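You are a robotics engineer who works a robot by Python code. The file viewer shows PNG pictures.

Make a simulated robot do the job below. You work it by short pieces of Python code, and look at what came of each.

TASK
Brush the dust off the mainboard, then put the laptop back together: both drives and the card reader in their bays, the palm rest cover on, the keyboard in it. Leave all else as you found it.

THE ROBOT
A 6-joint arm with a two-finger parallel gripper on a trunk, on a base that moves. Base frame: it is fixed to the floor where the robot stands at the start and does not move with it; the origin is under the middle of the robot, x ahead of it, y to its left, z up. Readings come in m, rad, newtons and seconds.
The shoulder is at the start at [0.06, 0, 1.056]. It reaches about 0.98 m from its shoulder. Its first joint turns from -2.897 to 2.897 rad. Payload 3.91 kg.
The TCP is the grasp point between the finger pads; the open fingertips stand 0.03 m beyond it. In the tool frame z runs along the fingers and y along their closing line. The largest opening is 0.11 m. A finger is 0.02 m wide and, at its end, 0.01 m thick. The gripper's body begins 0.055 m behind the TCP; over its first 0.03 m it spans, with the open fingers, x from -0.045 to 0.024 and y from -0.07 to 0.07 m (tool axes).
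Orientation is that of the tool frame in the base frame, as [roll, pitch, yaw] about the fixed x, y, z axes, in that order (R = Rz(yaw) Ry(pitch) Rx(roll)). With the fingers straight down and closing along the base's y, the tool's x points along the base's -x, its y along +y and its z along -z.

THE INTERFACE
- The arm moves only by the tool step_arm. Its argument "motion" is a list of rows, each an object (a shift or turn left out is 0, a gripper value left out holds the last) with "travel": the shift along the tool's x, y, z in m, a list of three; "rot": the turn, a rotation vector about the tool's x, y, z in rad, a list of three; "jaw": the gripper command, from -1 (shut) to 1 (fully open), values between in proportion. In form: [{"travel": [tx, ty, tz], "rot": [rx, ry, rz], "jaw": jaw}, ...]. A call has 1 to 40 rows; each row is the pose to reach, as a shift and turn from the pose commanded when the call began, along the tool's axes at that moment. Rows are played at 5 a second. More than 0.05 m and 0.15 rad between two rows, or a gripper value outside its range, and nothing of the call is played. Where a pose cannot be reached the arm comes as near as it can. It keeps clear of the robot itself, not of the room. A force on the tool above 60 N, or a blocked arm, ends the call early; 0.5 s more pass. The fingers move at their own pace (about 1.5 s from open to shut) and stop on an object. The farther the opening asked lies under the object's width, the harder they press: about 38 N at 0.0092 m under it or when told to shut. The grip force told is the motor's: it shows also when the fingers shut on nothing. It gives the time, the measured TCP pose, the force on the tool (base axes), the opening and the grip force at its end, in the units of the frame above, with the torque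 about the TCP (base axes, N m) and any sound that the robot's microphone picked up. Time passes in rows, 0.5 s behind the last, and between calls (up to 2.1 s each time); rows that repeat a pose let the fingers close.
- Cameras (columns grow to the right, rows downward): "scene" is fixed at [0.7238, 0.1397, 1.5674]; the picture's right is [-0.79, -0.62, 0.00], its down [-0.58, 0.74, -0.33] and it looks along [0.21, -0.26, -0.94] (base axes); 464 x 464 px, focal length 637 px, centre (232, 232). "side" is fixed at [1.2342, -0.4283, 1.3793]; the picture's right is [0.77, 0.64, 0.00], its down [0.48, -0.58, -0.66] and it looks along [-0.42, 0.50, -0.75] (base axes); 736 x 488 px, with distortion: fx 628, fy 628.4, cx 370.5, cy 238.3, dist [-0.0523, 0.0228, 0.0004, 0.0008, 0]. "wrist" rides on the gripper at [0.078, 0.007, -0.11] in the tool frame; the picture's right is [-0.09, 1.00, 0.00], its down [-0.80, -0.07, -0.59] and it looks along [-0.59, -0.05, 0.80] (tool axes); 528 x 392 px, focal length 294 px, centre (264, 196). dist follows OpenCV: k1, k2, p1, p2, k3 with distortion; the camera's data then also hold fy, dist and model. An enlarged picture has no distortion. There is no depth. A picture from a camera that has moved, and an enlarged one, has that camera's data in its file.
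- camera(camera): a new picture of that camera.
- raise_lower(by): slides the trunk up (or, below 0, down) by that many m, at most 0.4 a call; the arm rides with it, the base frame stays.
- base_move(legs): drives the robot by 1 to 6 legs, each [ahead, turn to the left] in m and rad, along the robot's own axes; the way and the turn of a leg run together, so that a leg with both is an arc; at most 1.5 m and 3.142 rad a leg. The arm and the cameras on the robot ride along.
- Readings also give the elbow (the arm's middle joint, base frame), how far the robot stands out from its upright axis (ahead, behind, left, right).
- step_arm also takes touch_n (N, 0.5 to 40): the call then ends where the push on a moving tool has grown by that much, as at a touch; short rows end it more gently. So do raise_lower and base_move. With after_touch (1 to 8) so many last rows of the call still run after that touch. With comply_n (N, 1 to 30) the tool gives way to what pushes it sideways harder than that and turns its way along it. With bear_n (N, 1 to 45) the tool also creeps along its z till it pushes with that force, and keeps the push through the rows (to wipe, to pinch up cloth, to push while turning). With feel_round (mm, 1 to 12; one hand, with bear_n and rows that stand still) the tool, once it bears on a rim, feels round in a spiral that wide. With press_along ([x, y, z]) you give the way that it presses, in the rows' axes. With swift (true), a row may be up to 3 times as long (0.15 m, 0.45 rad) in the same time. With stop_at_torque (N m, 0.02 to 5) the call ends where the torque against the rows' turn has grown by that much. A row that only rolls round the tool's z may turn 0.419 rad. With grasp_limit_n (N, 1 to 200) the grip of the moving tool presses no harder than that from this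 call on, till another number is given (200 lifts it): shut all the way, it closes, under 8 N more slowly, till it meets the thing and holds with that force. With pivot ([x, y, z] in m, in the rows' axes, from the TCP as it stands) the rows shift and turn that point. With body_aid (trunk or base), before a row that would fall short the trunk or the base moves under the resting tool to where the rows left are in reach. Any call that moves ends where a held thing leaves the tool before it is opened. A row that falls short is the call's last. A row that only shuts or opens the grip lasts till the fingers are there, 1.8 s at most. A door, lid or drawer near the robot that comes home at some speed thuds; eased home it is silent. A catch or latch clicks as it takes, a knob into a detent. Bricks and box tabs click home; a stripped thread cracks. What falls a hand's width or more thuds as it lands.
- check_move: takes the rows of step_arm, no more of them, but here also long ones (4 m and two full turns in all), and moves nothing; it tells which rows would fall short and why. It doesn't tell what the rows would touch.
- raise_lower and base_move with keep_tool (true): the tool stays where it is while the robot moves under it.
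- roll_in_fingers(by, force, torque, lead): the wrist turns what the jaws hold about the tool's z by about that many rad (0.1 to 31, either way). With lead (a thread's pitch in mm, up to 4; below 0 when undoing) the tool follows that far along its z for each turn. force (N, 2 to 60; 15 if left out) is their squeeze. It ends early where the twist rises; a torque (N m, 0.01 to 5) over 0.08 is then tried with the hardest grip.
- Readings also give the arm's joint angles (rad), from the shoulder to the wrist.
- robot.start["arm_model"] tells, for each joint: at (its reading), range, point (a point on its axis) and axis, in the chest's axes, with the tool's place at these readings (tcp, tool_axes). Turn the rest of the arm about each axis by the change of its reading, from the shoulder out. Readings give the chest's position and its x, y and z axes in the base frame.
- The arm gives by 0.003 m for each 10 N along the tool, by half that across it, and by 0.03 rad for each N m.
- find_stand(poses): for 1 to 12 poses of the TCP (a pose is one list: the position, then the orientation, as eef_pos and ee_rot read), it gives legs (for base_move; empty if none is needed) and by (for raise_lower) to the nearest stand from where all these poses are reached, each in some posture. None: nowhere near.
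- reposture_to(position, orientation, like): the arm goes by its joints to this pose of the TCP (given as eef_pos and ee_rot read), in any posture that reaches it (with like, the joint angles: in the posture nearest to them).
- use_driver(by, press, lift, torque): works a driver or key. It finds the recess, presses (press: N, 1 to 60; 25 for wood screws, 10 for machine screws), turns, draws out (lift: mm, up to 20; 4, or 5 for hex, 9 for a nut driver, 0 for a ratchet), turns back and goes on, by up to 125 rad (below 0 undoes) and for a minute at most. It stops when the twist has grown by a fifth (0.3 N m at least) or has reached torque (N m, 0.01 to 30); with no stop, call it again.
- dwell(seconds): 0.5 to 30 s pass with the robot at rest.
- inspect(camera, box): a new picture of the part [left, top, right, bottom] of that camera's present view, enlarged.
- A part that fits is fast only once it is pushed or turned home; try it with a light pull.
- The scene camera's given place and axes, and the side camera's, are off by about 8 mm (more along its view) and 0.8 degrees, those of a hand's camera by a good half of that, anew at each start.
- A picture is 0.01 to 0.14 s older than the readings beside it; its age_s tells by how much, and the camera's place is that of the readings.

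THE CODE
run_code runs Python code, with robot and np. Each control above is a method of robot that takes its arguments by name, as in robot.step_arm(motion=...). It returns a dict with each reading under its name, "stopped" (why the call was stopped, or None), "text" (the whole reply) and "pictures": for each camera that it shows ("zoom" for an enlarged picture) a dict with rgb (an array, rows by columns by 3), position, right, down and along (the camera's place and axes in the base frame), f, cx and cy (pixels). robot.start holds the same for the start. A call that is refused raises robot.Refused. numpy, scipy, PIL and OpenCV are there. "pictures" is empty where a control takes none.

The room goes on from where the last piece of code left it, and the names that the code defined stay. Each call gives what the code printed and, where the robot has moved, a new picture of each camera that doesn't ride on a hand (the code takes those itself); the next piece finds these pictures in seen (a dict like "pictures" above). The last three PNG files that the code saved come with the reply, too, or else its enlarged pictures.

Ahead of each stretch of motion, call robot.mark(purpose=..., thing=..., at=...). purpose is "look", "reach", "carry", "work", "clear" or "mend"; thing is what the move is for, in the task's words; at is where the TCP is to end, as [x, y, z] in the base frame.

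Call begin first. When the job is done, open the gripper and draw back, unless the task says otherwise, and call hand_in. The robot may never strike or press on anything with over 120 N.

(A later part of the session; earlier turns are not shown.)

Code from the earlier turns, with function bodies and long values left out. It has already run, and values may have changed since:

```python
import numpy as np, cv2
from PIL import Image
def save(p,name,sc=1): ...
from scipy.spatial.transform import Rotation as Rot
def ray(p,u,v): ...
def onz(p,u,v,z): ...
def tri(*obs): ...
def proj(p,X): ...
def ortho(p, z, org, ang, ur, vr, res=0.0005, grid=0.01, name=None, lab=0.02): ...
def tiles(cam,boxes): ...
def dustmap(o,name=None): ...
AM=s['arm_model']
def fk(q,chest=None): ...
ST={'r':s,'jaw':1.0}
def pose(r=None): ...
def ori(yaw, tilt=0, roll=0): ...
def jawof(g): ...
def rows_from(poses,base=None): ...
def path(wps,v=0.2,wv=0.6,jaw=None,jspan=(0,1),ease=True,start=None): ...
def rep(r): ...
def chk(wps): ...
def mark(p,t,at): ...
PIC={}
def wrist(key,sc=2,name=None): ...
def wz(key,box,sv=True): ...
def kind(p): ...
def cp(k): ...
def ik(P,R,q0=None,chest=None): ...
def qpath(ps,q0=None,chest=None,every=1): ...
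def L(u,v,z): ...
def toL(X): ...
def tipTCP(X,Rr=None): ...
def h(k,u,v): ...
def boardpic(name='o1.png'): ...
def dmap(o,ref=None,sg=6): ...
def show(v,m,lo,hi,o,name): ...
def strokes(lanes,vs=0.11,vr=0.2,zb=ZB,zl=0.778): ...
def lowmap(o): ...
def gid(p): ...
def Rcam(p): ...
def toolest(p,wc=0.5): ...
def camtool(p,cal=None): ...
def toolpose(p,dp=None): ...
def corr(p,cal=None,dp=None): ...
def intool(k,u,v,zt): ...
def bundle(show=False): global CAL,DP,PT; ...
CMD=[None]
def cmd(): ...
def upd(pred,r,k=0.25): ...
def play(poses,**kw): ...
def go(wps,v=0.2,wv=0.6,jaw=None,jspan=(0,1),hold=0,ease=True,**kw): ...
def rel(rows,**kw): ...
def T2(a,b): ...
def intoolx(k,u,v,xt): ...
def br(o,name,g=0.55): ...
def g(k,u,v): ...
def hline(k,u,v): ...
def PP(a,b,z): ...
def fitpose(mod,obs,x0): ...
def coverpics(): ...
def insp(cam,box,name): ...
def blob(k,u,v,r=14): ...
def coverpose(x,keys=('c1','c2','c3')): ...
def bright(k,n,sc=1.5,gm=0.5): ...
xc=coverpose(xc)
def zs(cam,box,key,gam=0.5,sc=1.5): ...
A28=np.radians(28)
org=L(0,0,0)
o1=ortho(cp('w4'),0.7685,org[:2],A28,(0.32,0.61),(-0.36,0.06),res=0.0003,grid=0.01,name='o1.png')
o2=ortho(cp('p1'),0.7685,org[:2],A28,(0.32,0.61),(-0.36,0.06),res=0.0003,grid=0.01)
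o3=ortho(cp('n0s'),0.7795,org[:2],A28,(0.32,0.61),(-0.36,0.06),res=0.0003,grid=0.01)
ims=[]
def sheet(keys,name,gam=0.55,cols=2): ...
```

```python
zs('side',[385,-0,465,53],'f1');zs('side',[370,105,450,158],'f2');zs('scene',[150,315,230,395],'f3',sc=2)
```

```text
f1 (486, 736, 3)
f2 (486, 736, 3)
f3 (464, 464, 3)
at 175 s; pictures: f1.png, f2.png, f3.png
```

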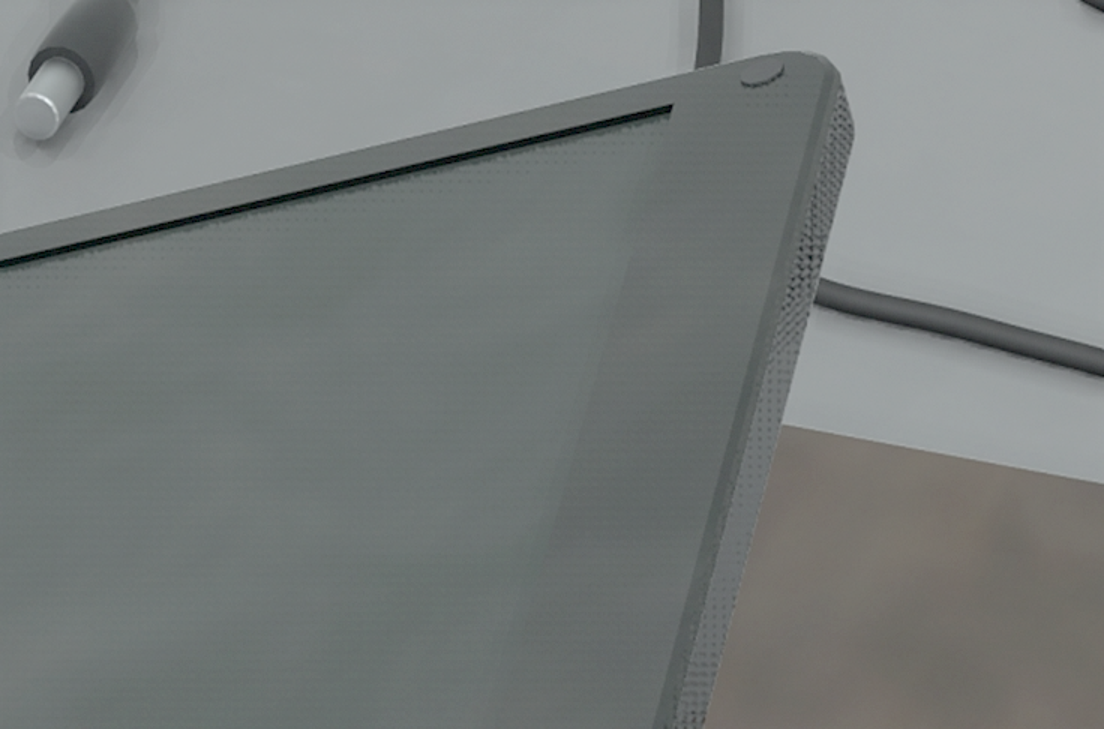

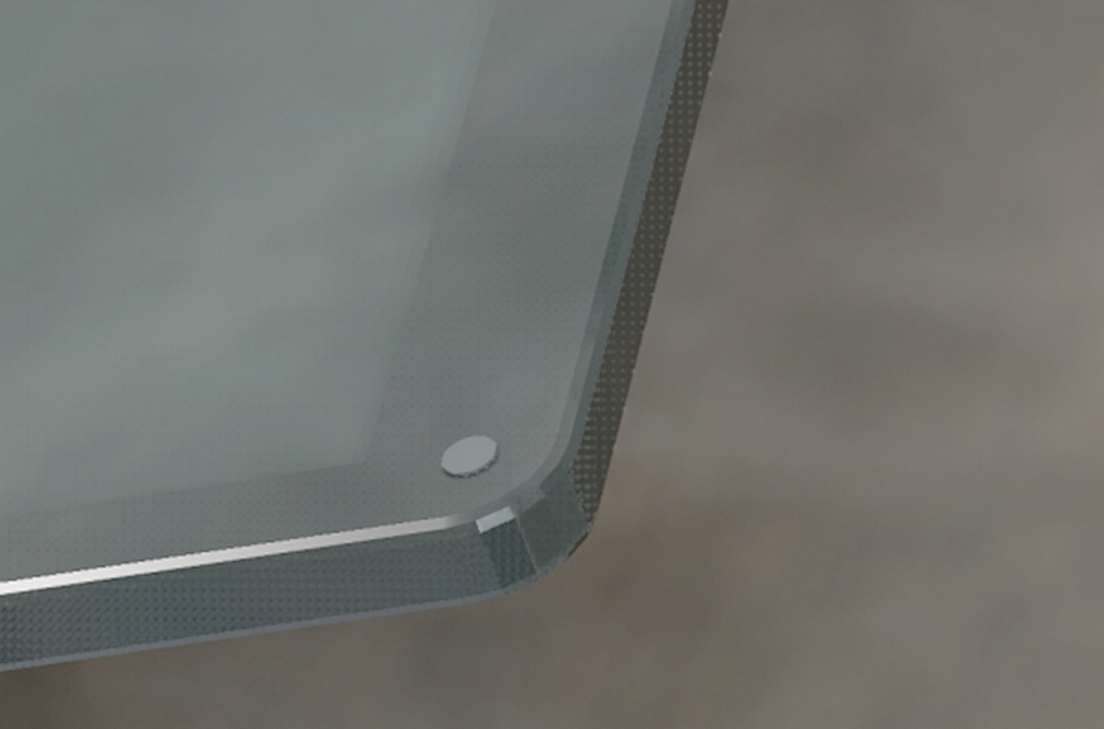

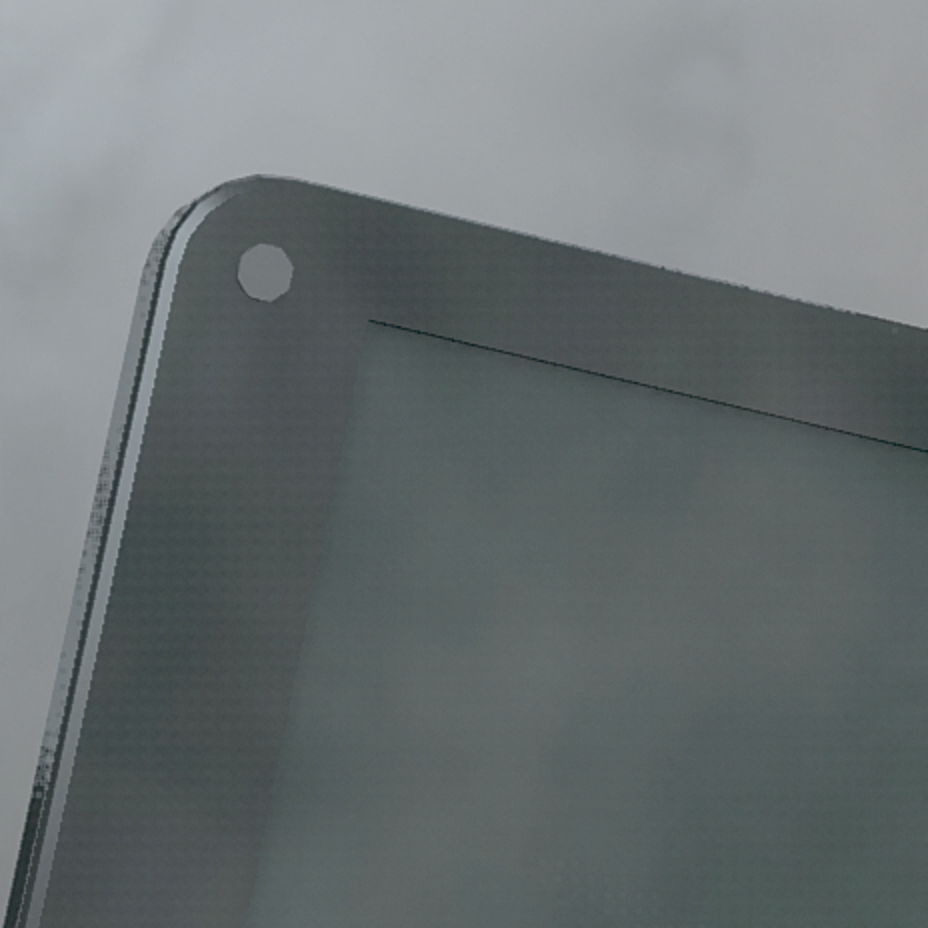

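```python
def tr2(a,b):
    A=np.zeros((3,3));B=np.zeros(3);rs=[]
    for k,u,v in (a,b):
        o,d=ray(cp(k),u,v);d=d/np.linalg.norm(d);M=np.eye(3)-np.outer(d,d);A+=M;B+=M@o;rs.append((o,M))
    X=np.linalg.solve(A,B);return X,[np.linalg.norm(M@(X-o)) for o,M in rs]
def oz(k,u,v,z):
    o,d=ray(cp(k),u,v);return o+d*(z-o[2])/d[2]
Xb,e=tr2(('f2',469/1.5,455/1.5),('f3',265/2,272/2));print('bumper R',toL(Xb),e)
Xl=oz('f1',762/1.5,72/1.5,Xb[2]);print('bumper L',toL(Xl),'mid',toL((Xb+Xl)/2))
Xs,e=tr2(('f2',365/1.5,462/1.5),('f3',369/2,320/2));print('scr R',toL(Xs),e)
Xt=oz('f1',673/1.5,104/1.5,Xs[2]);print('scr L',toL(Xt),'mid',toL((Xs+Xt)/2))
Xc,e=tr2(('e2',862/1.5,415/1.5),('e3',116/2,215/2));print('scr low R',toL(Xc),e)
Xd=oz('k1',467/1.5,135/1.5,Xc[2]);print('scr low L',toL(Xd),'mid',toL((Xc+Xd)/2))
Xh,e=tr2(('e2',561/1.5,385/1.5),('e3',527/2,374/2));print('cover hole RR',toL(Xh),e)
Xh2=oz('k3',1290-736,782-560,Xh[2]);print('cover hole RL',toL(Xh2),'mid',toL((Xh+Xh2)/2))
```

```text
bumper R [ 0.8    -0.3309  0.8605] [np.float64(1.2854745464565519e-05), np.float64(1.2854745464442457e-05)]
bumper L [0.8017 0.0207 0.8605] mid [ 0.8009 -0.1551  0.8605]
scr R [ 0.7897 -0.3287  0.8561] [np.float64(8.053809121223258e-05), np.float64(8.05380912124022e-05)]
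scr L [0.7913 0.0189 0.8561] mid [ 0.7905 -0.1549  0.8561]
scr low R [ 0.6068 -0.3276  0.7898] [np.float64(0.00020597774446563205), np.float64(0.0002059777444658452)]
scr low L [0.6084 0.0187 0.7898] mid [ 0.6076 -0.1544  0.7898]
cover hole RR [ 0.5612 -0.32    0.7805] [np.float64(8.871774457517316e-06), np.float64(8.871774457250217e-06)]
cover hole RL [0.5629 0.0191 0.7805] mid [ 0.562  -0.1504  0.7805]
at 175 s; pictures: none, as the robot has not moved
```

```python
mark('work','palm rest cover',L(0.4916,-0.153,0.8055))
rows=[{'travel':[x,y,0]} for x,y in [(0.0,0.001),(0.001,0.002),(0.002,0.002),(0.003,0.002),(0.004,0.002),(0.005,0.002),(0.006,0.002),(0.007,0.002),(0.007,0.002),(0.007,0.002)]]
r=robot.step_arm(motion=rows,bear_n=28);ST['r']=r;rep(r);print(toL(pose()[0]), toL(np.array(r['wrist_force'])))
coverpics();xc=coverpose(xc)
```

```text
t 177.6 pos [0.5053, 0.0966, 0.806] rot [-3.134, 0.004, -1.08] F [-7.9, 6.3, 28.7] T [0.43, -0.38, 0.16] gap 0.0497 gf 0.1 stop None
   q [-0.192, 0.74, 0.0, 1.95, 0.014, 0.449, -1.883] chest [-0.0389, 0.0005, 1.0553]
   > mean force: [-7.64, 6.52, 28.47]
   > joints allow a turn about the tool's z of: [4.887, -1.047]
[ 0.4915 -0.1519  0.806 ] [-4.0176  9.2714 28.7   ]
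rms mm 1.6630395974030696 max 9.893755044799525
rms mm 1.6909404517203448 max 11.058558162489529
30 origin [ 0.45   -0.1533  0.7749] [-0.0777 -0.5911 27.7509]
  corner [ 0.3392 -0.3398  0.7785]
  corner [0.3408 0.0342 0.778 ]
  corner [0.577  0.0332 0.7804]
  corner [ 0.5754 -0.3408  0.7809]
at 178 s; pictures: scene, side, z1.png, z2.png, z3.png
```

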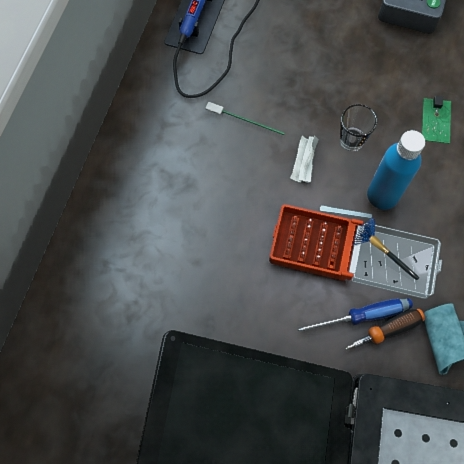

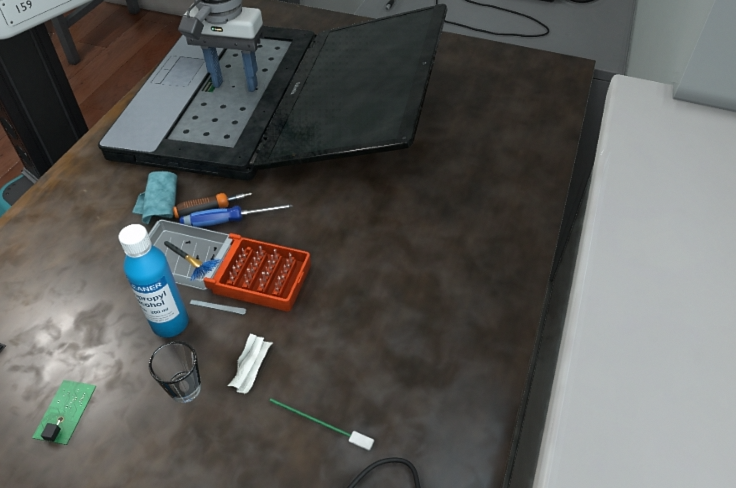

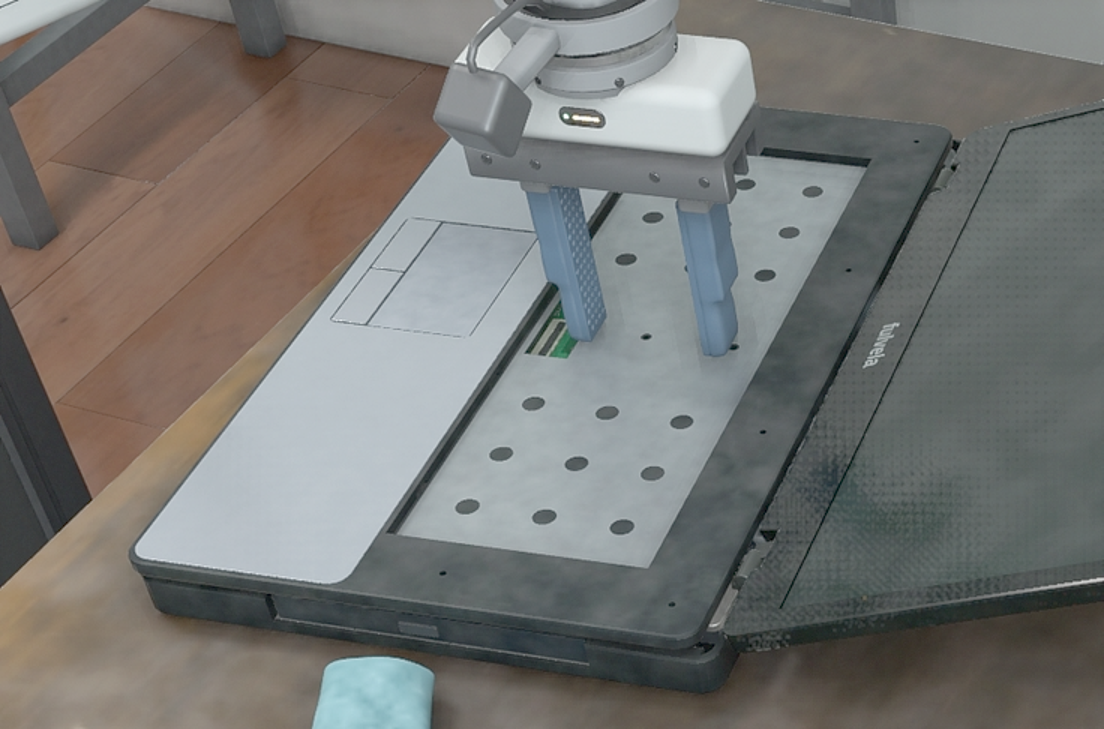

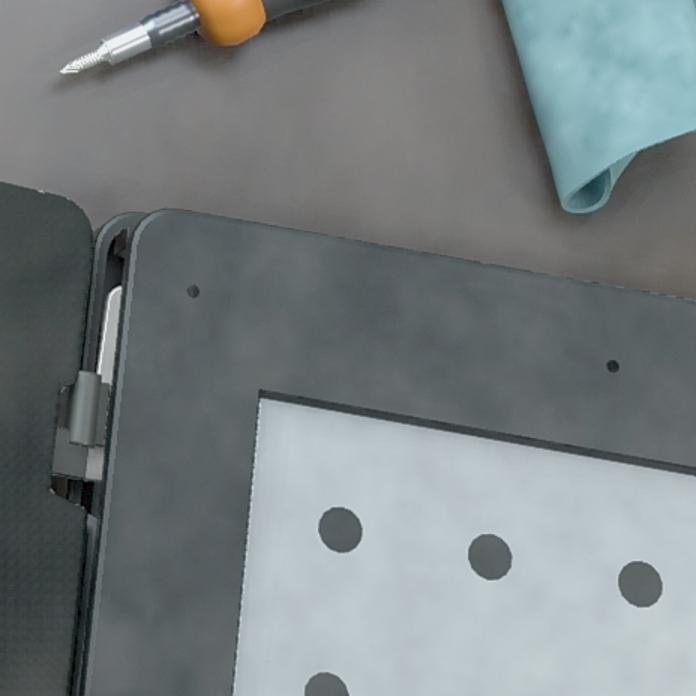

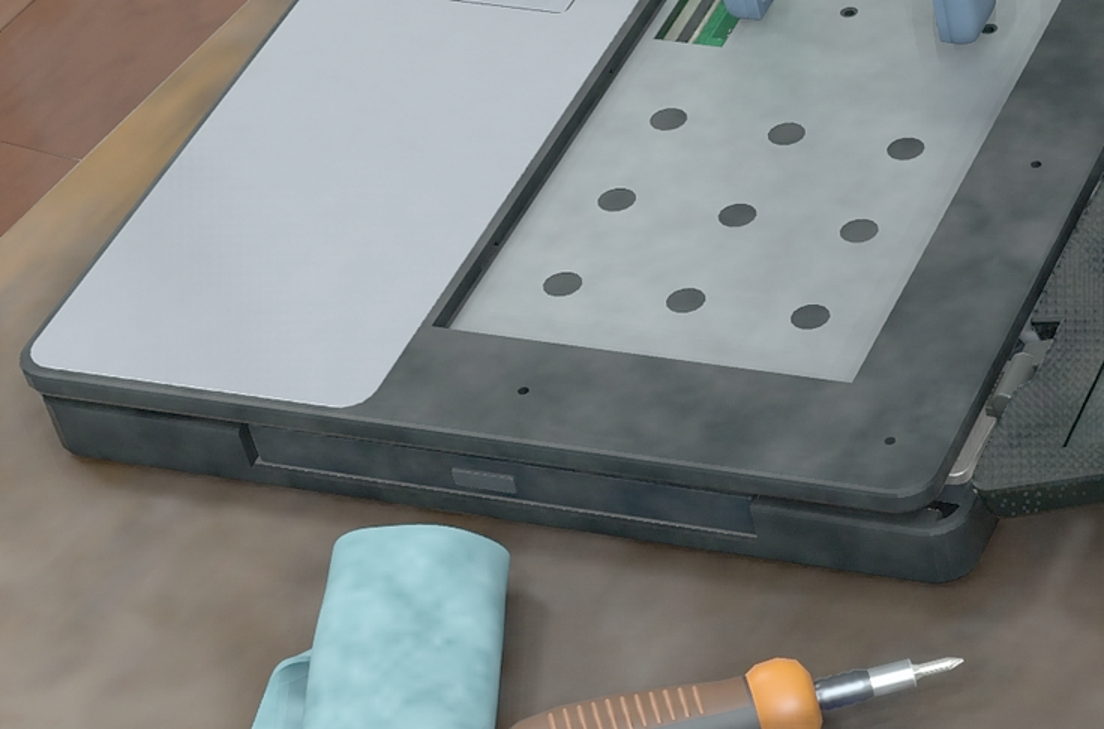

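```python
zf=0.7535
W=[oz('p4',(x-736)*464/736,(y-560)*464/736,zf) for x,y in [(902,670),(993,698),(921,895),(828,866)]]
hole=oz('p3',674,363,zf)
W3=[oz('p3',x,y,zf) for x,y in [(507,246),(585,266),(533,400),(453,377)]]
for a in W: print(toL(a))
print()
eb=(W3[0]+W3[1]-W3[2]-W3[3]);eb/=np.linalg.norm(eb);ea=np.cross(eb,[0,0,1])
for a in W3: print(np.round([(a-hole)@ea,(a-hole)@eb],4))
wz('n1',[250,60,420,190])
Rm=Rot.from_euler('xyz',xc[3:]).as_matrix()
X=oz('c1',646/1.5,337/1.5,0.7753);print('centre hole',toL(X),Rm.T@(X-xc[:3]))
```

```text
[ 0.849  -0.4692  0.7535]
[ 0.8296 -0.4664  0.7535]
[ 0.8357 -0.4236  0.7535]
[ 0.8552 -0.4264  0.7535]

[-0.0476  0.0212]
[-0.0281  0.0216]
[-0.028  -0.0218]
[-0.0477 -0.0216]
centre hole [ 0.488  -0.1535  0.7753] [ 0.038  -0.0001  0.    ]
at 178 s; pictures: n1.png
```

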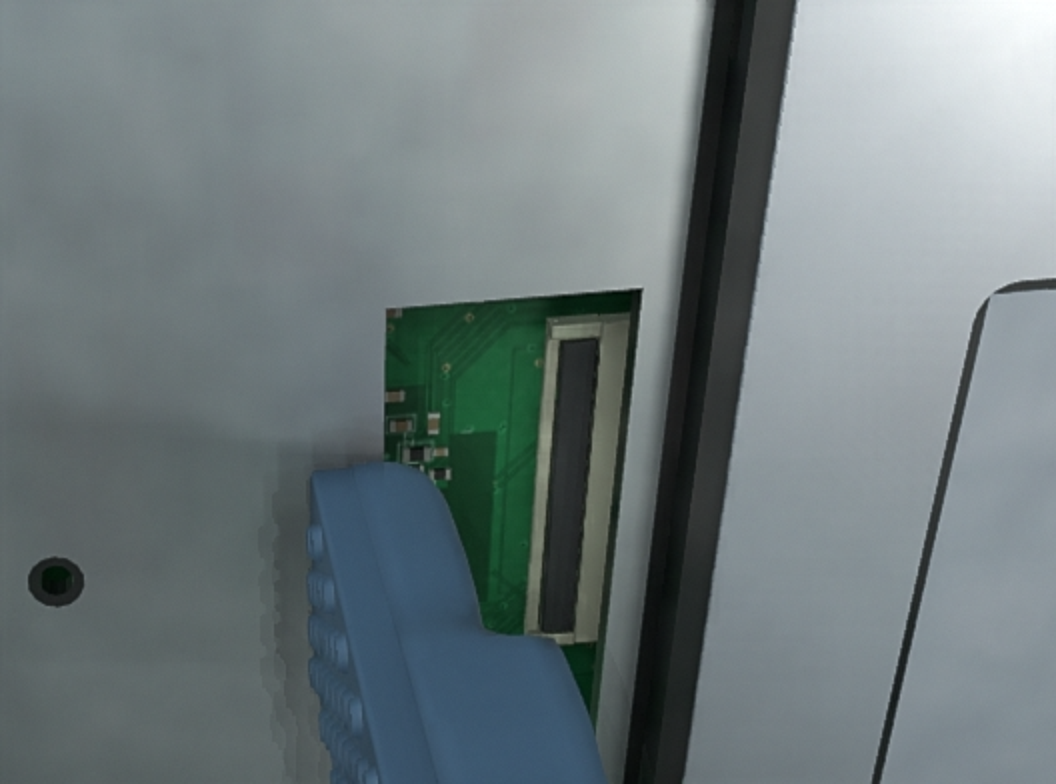

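```python
save(PIC['w1'],'o1.png',2);save(PIC['w0'],'o2.png',2);save(PIC['w1c'],'o3.png',2)
a=oz('w1c',48,28.5,0.752);b=oz('w1c',316.5,255,0.752);print(a,b,np.linalg.norm(a-b),np.degrees(np.arctan2(*(b-a)[1::-1])))
```

```text
[ 0.5501 -0.4411  0.752 ] [ 0.6516 -0.406   0.752 ] 0.10735904927640247 19.081445306150766
at 178 s; pictures: o1.png, o2.png, o3.png
```

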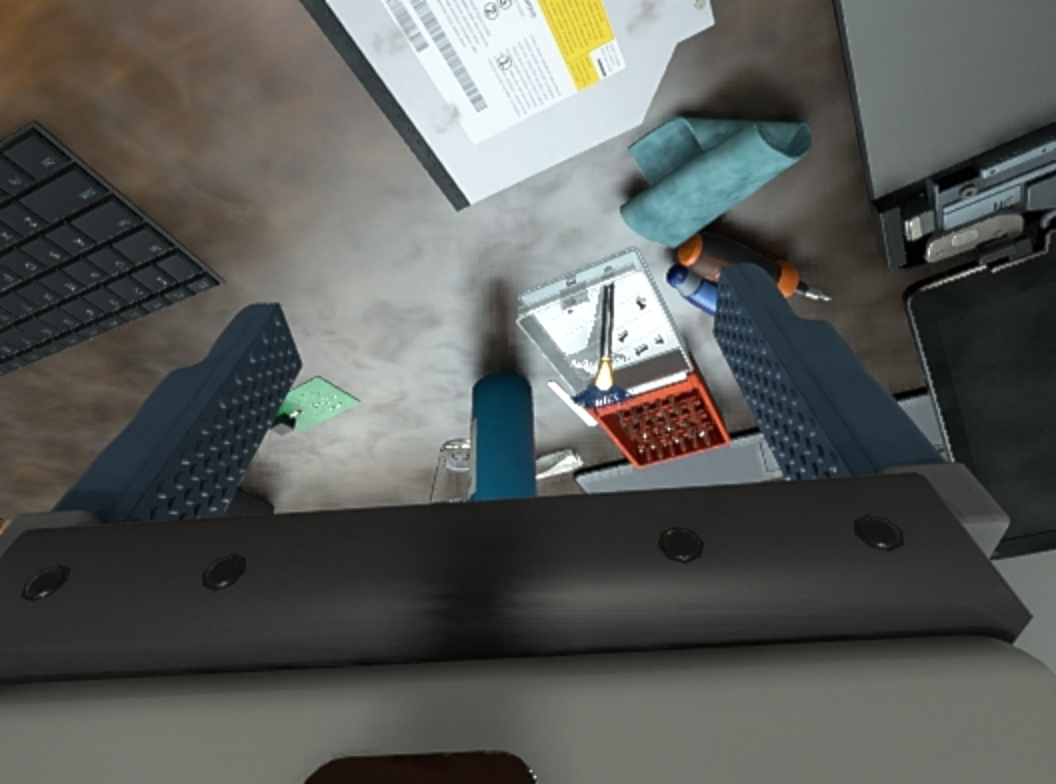

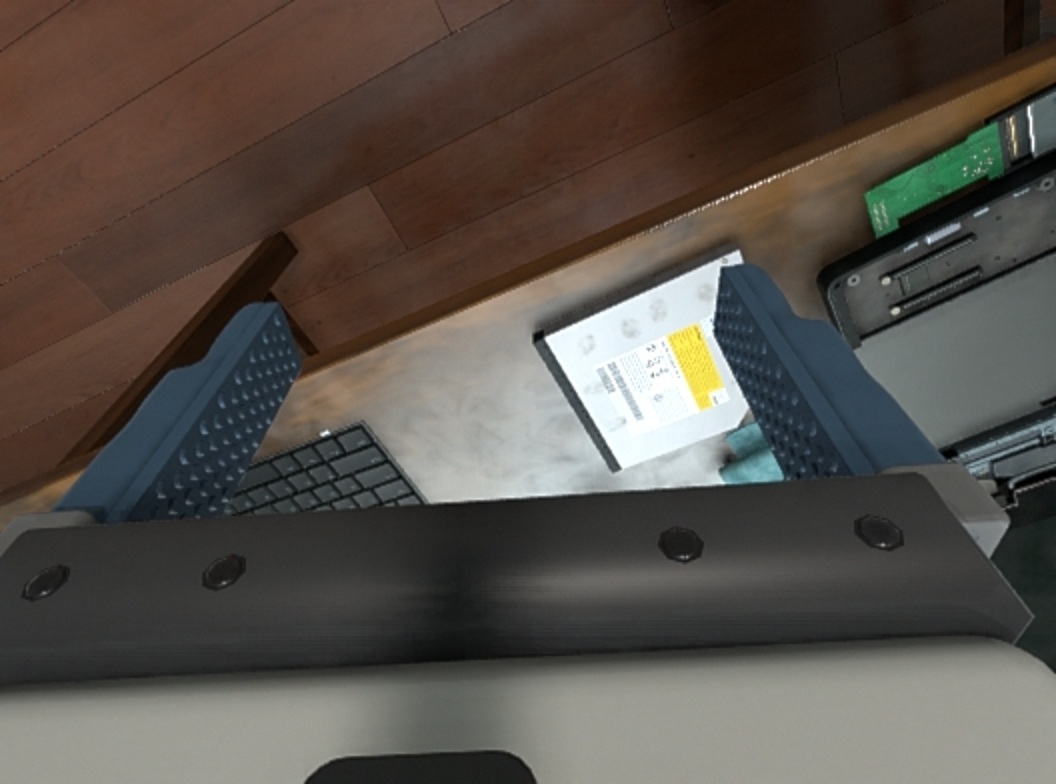

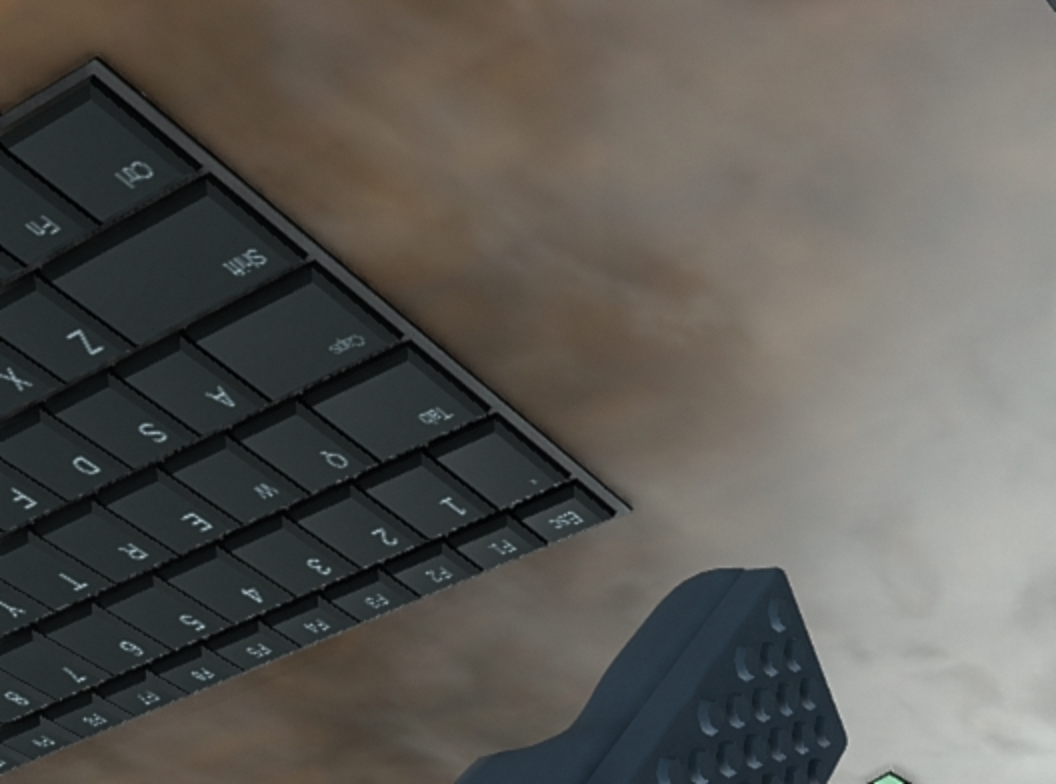

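```python
zs('side',[160,85,245,145],'g1',gam=0.45)
wz('n2',[320,0,440,90],sv=False);im=Image.fromarray((255*(PIC['n2']['rgb']/255.)**0.5).astype(np.uint8));im.resize((1056,784),Image.BICUBIC).save('n2.png')
wz('n3',[310,110,430,200],sv=False);im=Image.fromarray((255*(PIC['n3']['rgb']/255.)**0.5).astype(np.uint8));im.resize((1056,784),Image.BICUBIC).save('n3.png')
```

```text
g1 (486, 736, 3)
at 178 s; pictures: g1.png, n2.png, n3.png
```

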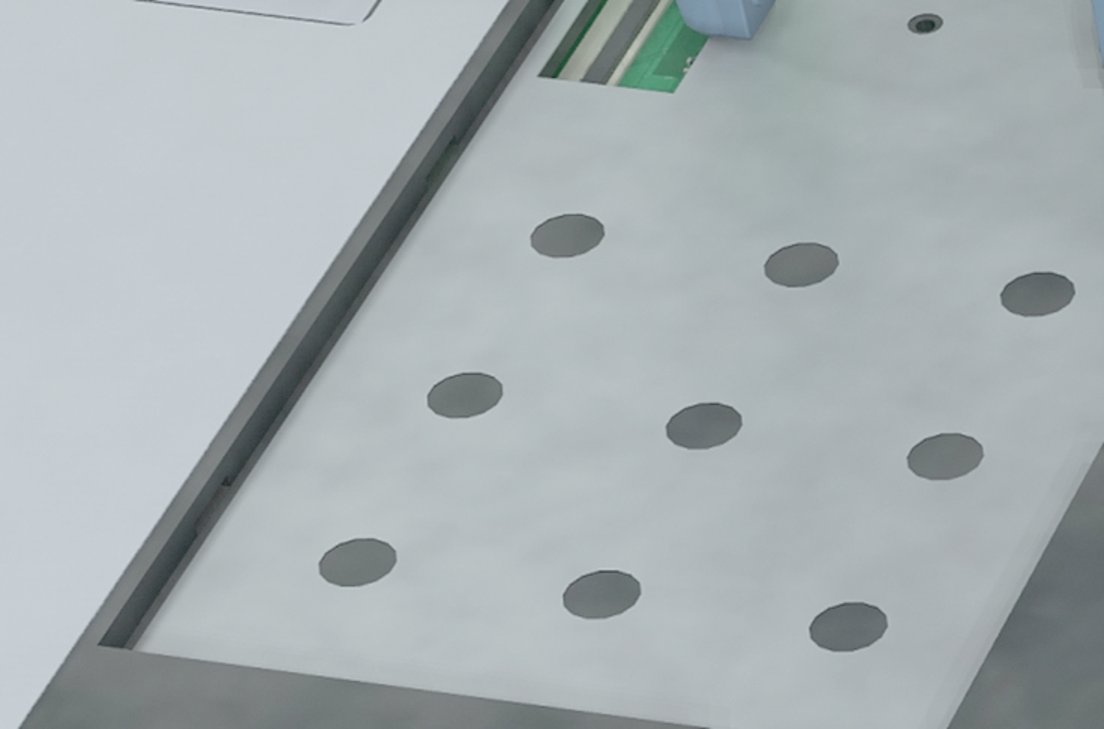

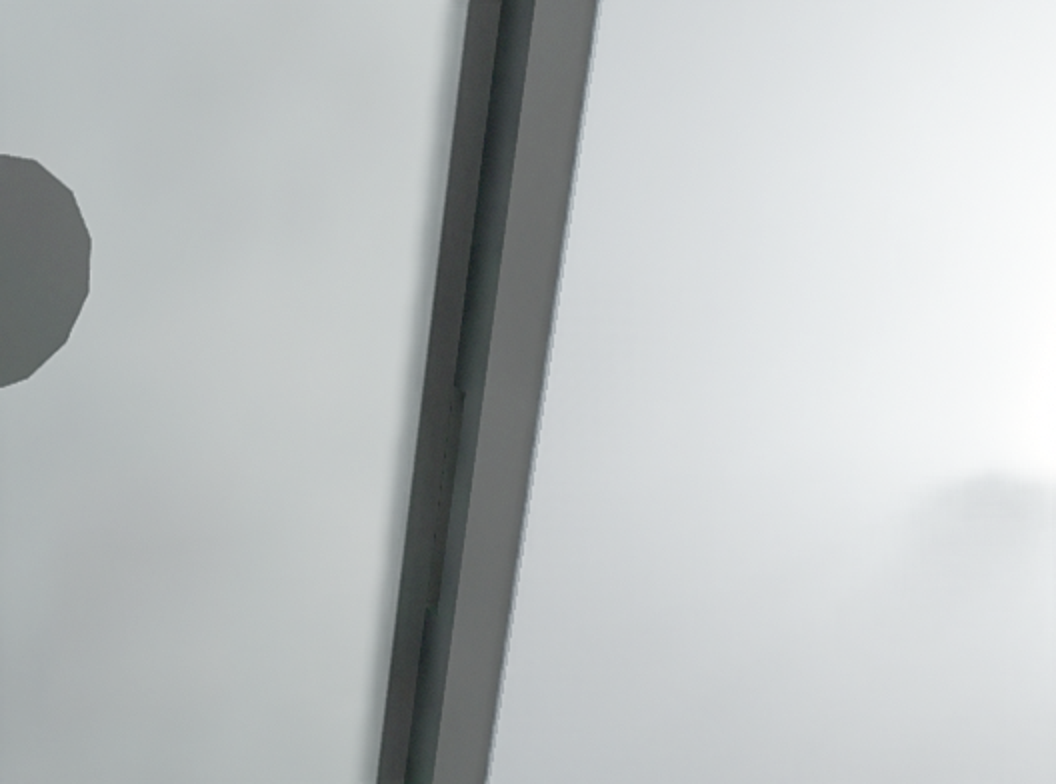

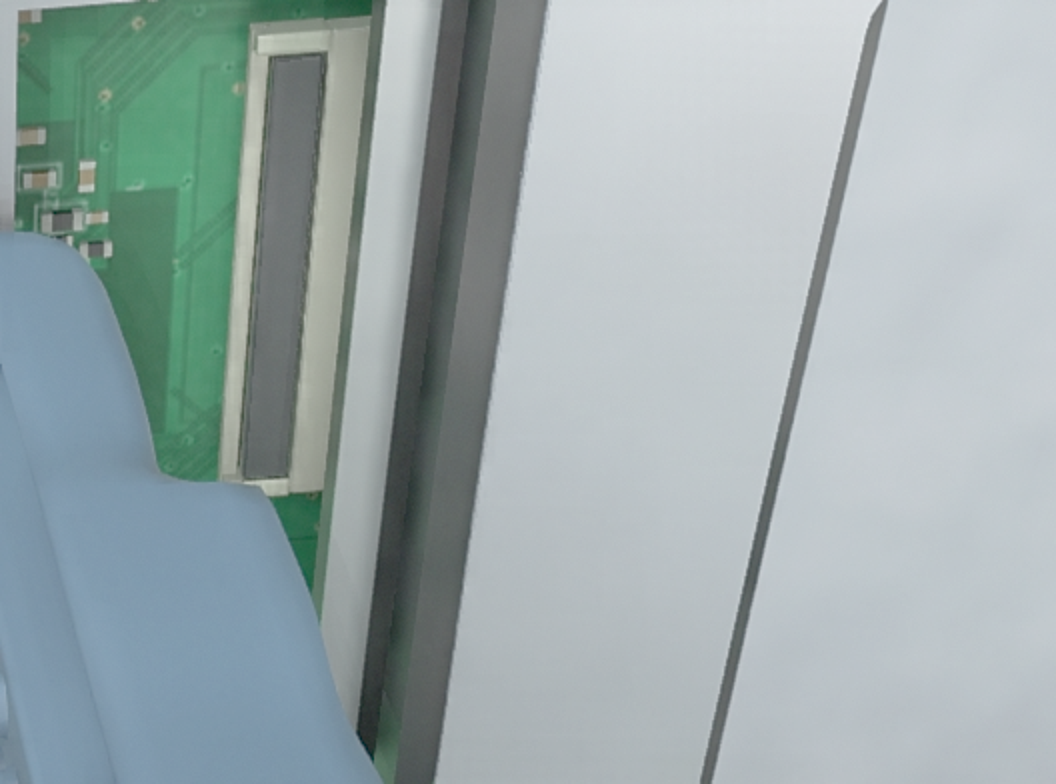

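```python
mark('work','palm rest cover',L(0.4916,-0.1505,0.8055))
rows=[{'travel':[x,y,0]} for x,y in [(-0.0015,0.0003),(-0.003,0.0006),(-0.004,0.001),(-0.005,0.001),(-0.005,0.001),(-0.005,0.001),(-0.005,0.001)]]
r=robot.step_arm(motion=rows,bear_n=43);ST['r']=r;rep(r);print(toL(pose()[0]), toL(np.array(r['wrist_force'])))
coverpics();xc=coverpose(xc)
```

```text
t 179.2 pos [0.5052, 0.0968, 0.8059] rot [-3.133, -0.004, -1.081] F [-2.2, -5.0, 42.1] T [0.13, -0.34, 0.14] gap 0.0497 gf 0.1 stop None
   q [-0.197, 0.74, 0.0, 1.951, -0.005, 0.443, -1.861] chest [-0.0406, -0.0012, 1.0549]
   > mean force: [-1.94, -4.93, 42.82]
   > joints allow a turn about the tool's z of: [4.887, -1.047]
[ 0.4915 -0.1517  0.8059] [-4.2898 -3.3819 42.1   ]
rms mm 1.7257169158289483 max 11.634549620636495
rms mm 1.7257169158289483 max 11.634549620636495
30 origin [ 0.4499 -0.1533  0.775 ] [-0.0445 -0.4402 27.8343]
  corner [ 0.3393 -0.34    0.7788]
  corner [0.3404 0.034  0.7785]
  corner [0.5766 0.0333 0.7803]
  corner [ 0.5755 -0.3407  0.7806]
at 179 s; pictures: scene, side, z1.png, z2.png, z3.png
```

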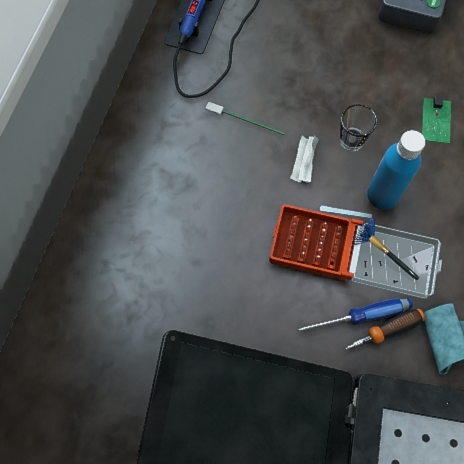

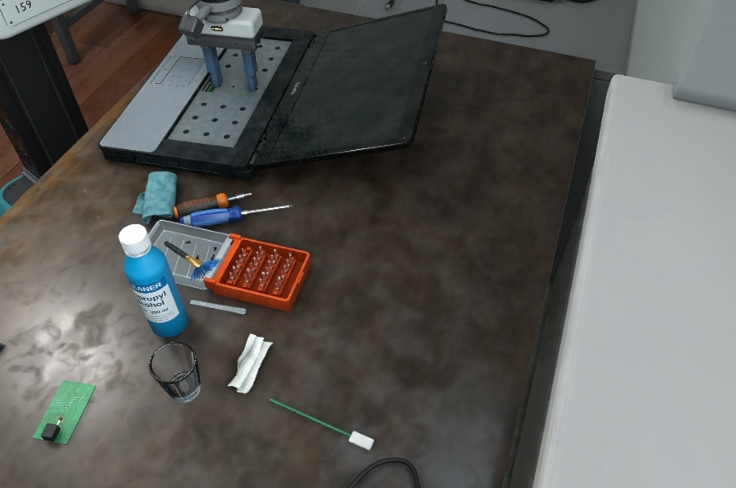

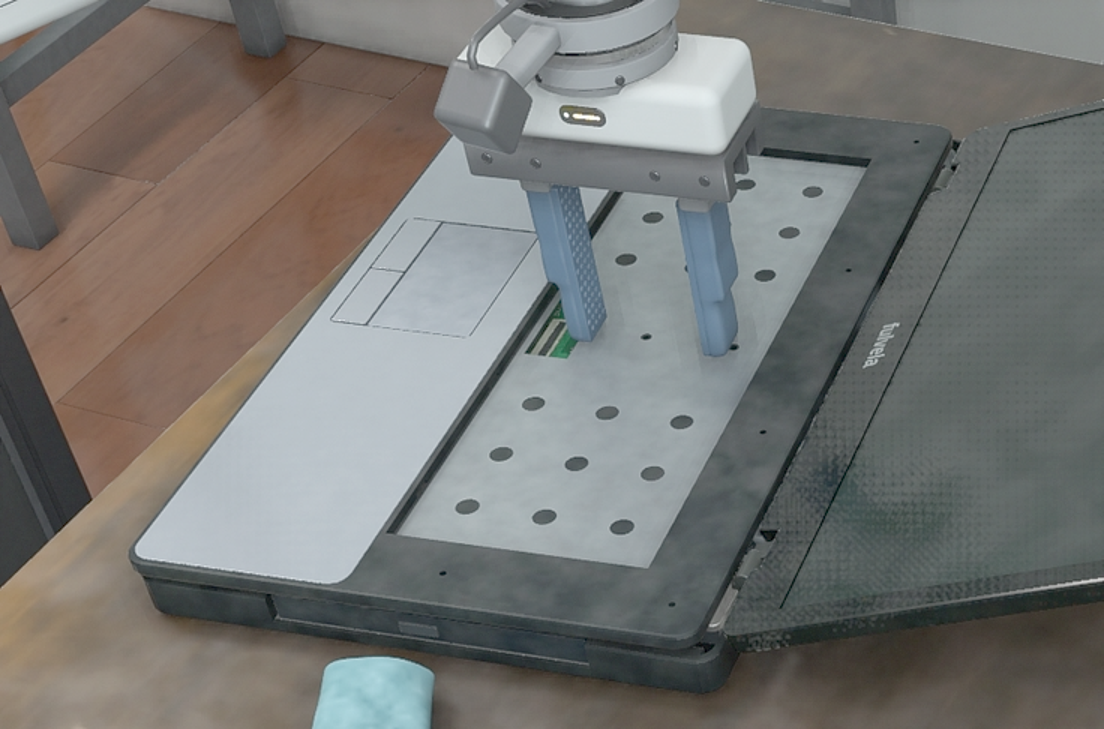

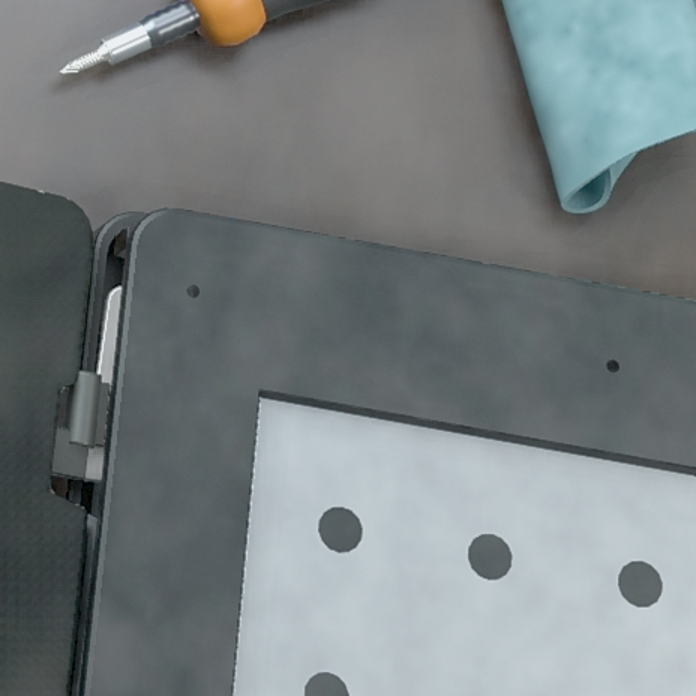

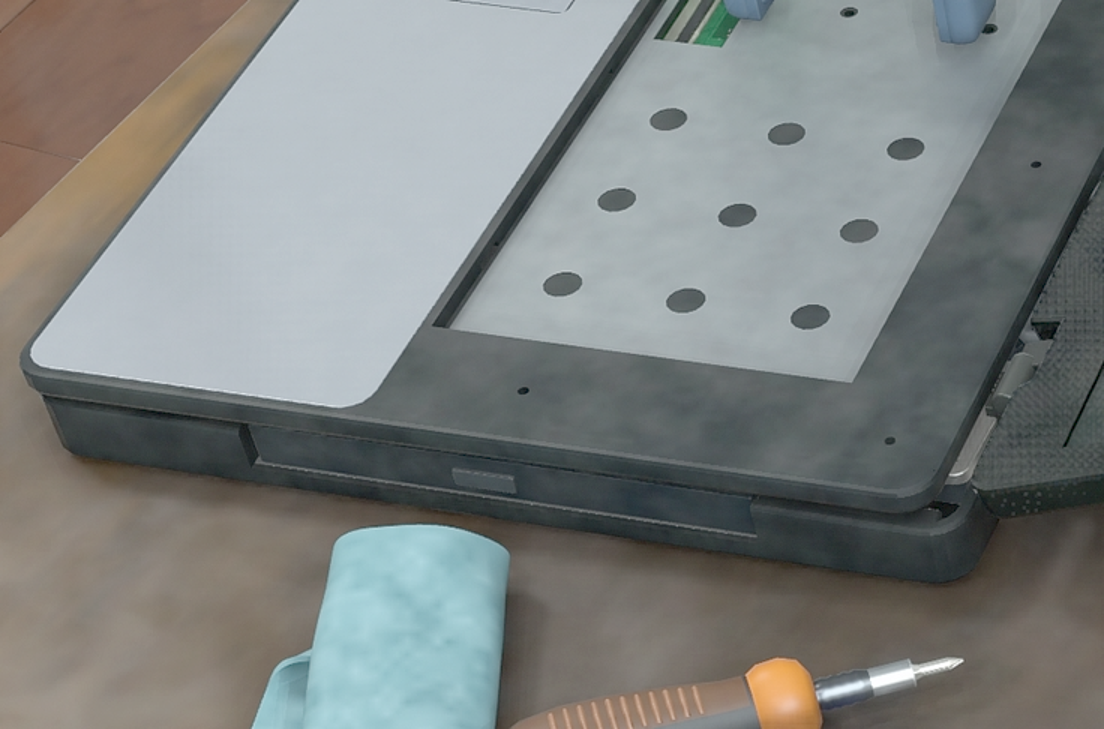

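```python
print('leg',oz('w0',142,120,0.0))
ku=np.array([np.cos(np.radians(19.5)),np.sin(np.radians(19.5)),0]);kv=np.array([-ku[1],ku[0],0])
KC=(a if False else oz('w1c',48,28.5,0.752)+oz('w1c',316.5,255,0.752))/2-0.149*kv;print(KC)
s_,th=0.16,-0.4
b0=np.array([-0.039,0.002,0]);ch=s_*np.sin(th/2)/(th/2);b1=b0+ch*np.array([np.cos(th/2),np.sin(th/2),0])
Rz=Rot.from_euler('z',th).as_matrix()
LOOK=np.array([KC[0],KC[1],0.955])+0.012*kv
Ppre=b0+Rz.T@(LOOK-b1);Rpre=Rz.T@ori(109.5);print(b1,Ppre,toL(Ppre))
print(ik(Ppre,Rpre))
chest=(np.array([b1[0],b1[1],1.055]),Rz)
q,e=ik(np.array([KC[0],KC[1],0.781]),ori(109.5),chest=chest,q0=ik(Ppre,Rpre)[0]);print(q,e)
print(ik(L(0.4905,-0.153,0.81),ori(118),chest=chest));print(ik(L(0.4905,-0.153,0.88),ori(118),chest=chest))
print(AM['range'])
```

```text
leg [ 0.6865 -0.7998  0.    ]
[ 0.6506 -0.564   0.752 ]
[ 0.1168 -0.0296  0.    ] [ 0.6527 -0.2735  0.955 ] [ 0.4479 -0.5479  0.955 ]
(array([ 0.4058,  0.8984,  0.    ,  1.0923, -0.0022,  1.153 , -2.7161]), np.float64(3.72695696572381e-08))
[ 0.4183  1.1636  0.      1.054  -0.0001  0.9238 -2.7294] 3.2751814143899453e-09
(array([-0.8182,  0.5797,  0.    ,  2.353 ,  0.0003,  0.2088, -1.6417]), np.float64(1.8852778243646922e-08))
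(array([-0.8182,  0.387 ,  0.    ,  2.3559,  0.0001,  0.3985, -1.6415]), np.float64(1.4715530698404415e-08))
[[-2.86234, 2.86234], [-1.46608, 2.05949], [0.0, 0.0], [0.03491, 2.56563], [-2.86234, 2.86234], [-2.00713, 2.00713], [-3.00197, 3.00197]]
at 179 s; pictures: none, as the robot has not moved
```

```python
P,R=pose();P0=P+[0,0,-0.012];CMD[0]=(P0,R);ST['jaw']=jawof(0.049)
mark('clear','palm rest cover',P+[0,0,0.04])
first=[(P0+R@np.array(t),R,None) for t in [(-0.001,-0.0004,-0.003),(-0.0015,-0.001,-0.007),(-0.0015,-0.0015,-0.012),(-0.0015,-0.0015,-0.022)]]
st=(first[-1][0],R)
rest=path([(st[0]+[0,0,0.035],R),(L(0.47,-0.30,0.915),ori(123)),(Ppre,Rpre)],v=0.22,jaw=1,jspan=(0.15,0.8),start=st)
r=play(first+rest)
CMD[0]=pose()
coverpics();xc=coverpose(xc)
```

```text
t 183.3 pos [0.6546, -0.273, 0.9477] rot [3.117, 0.014, -0.835] F [0.2, -0.2, 0.3] T [0.04, 0.01, -0.01] gap 0.1094 gf 0.0 stop None
   q [0.403, 0.915, 0.0, 1.08, -0.017, 1.169, -2.702] chest [-0.037, 0.0013, 1.0562]
   > joints allow a turn about the tool's z of: [5.585, -0.175]
   L [ 0.4498 -0.5484  0.9477] cmdL [ 0.4494 -0.5483  0.9492]
rms mm 0.05918358301582395 max 0.19919567824614365
rms mm 0.05918358303920558 max 0.1991956790241955
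30 origin [ 0.4502 -0.1515  0.775 ] [-0.0544 -0.5567 27.7101]
  corner [ 0.3392 -0.338   0.7786]
  corner [0.3411 0.036  0.7783]
  corner [0.5773 0.0348 0.7806]
  corner [ 0.5754 -0.3392  0.7809]
at 183 s; pictures: scene, side, z1.png, z2.png, z3.png
```

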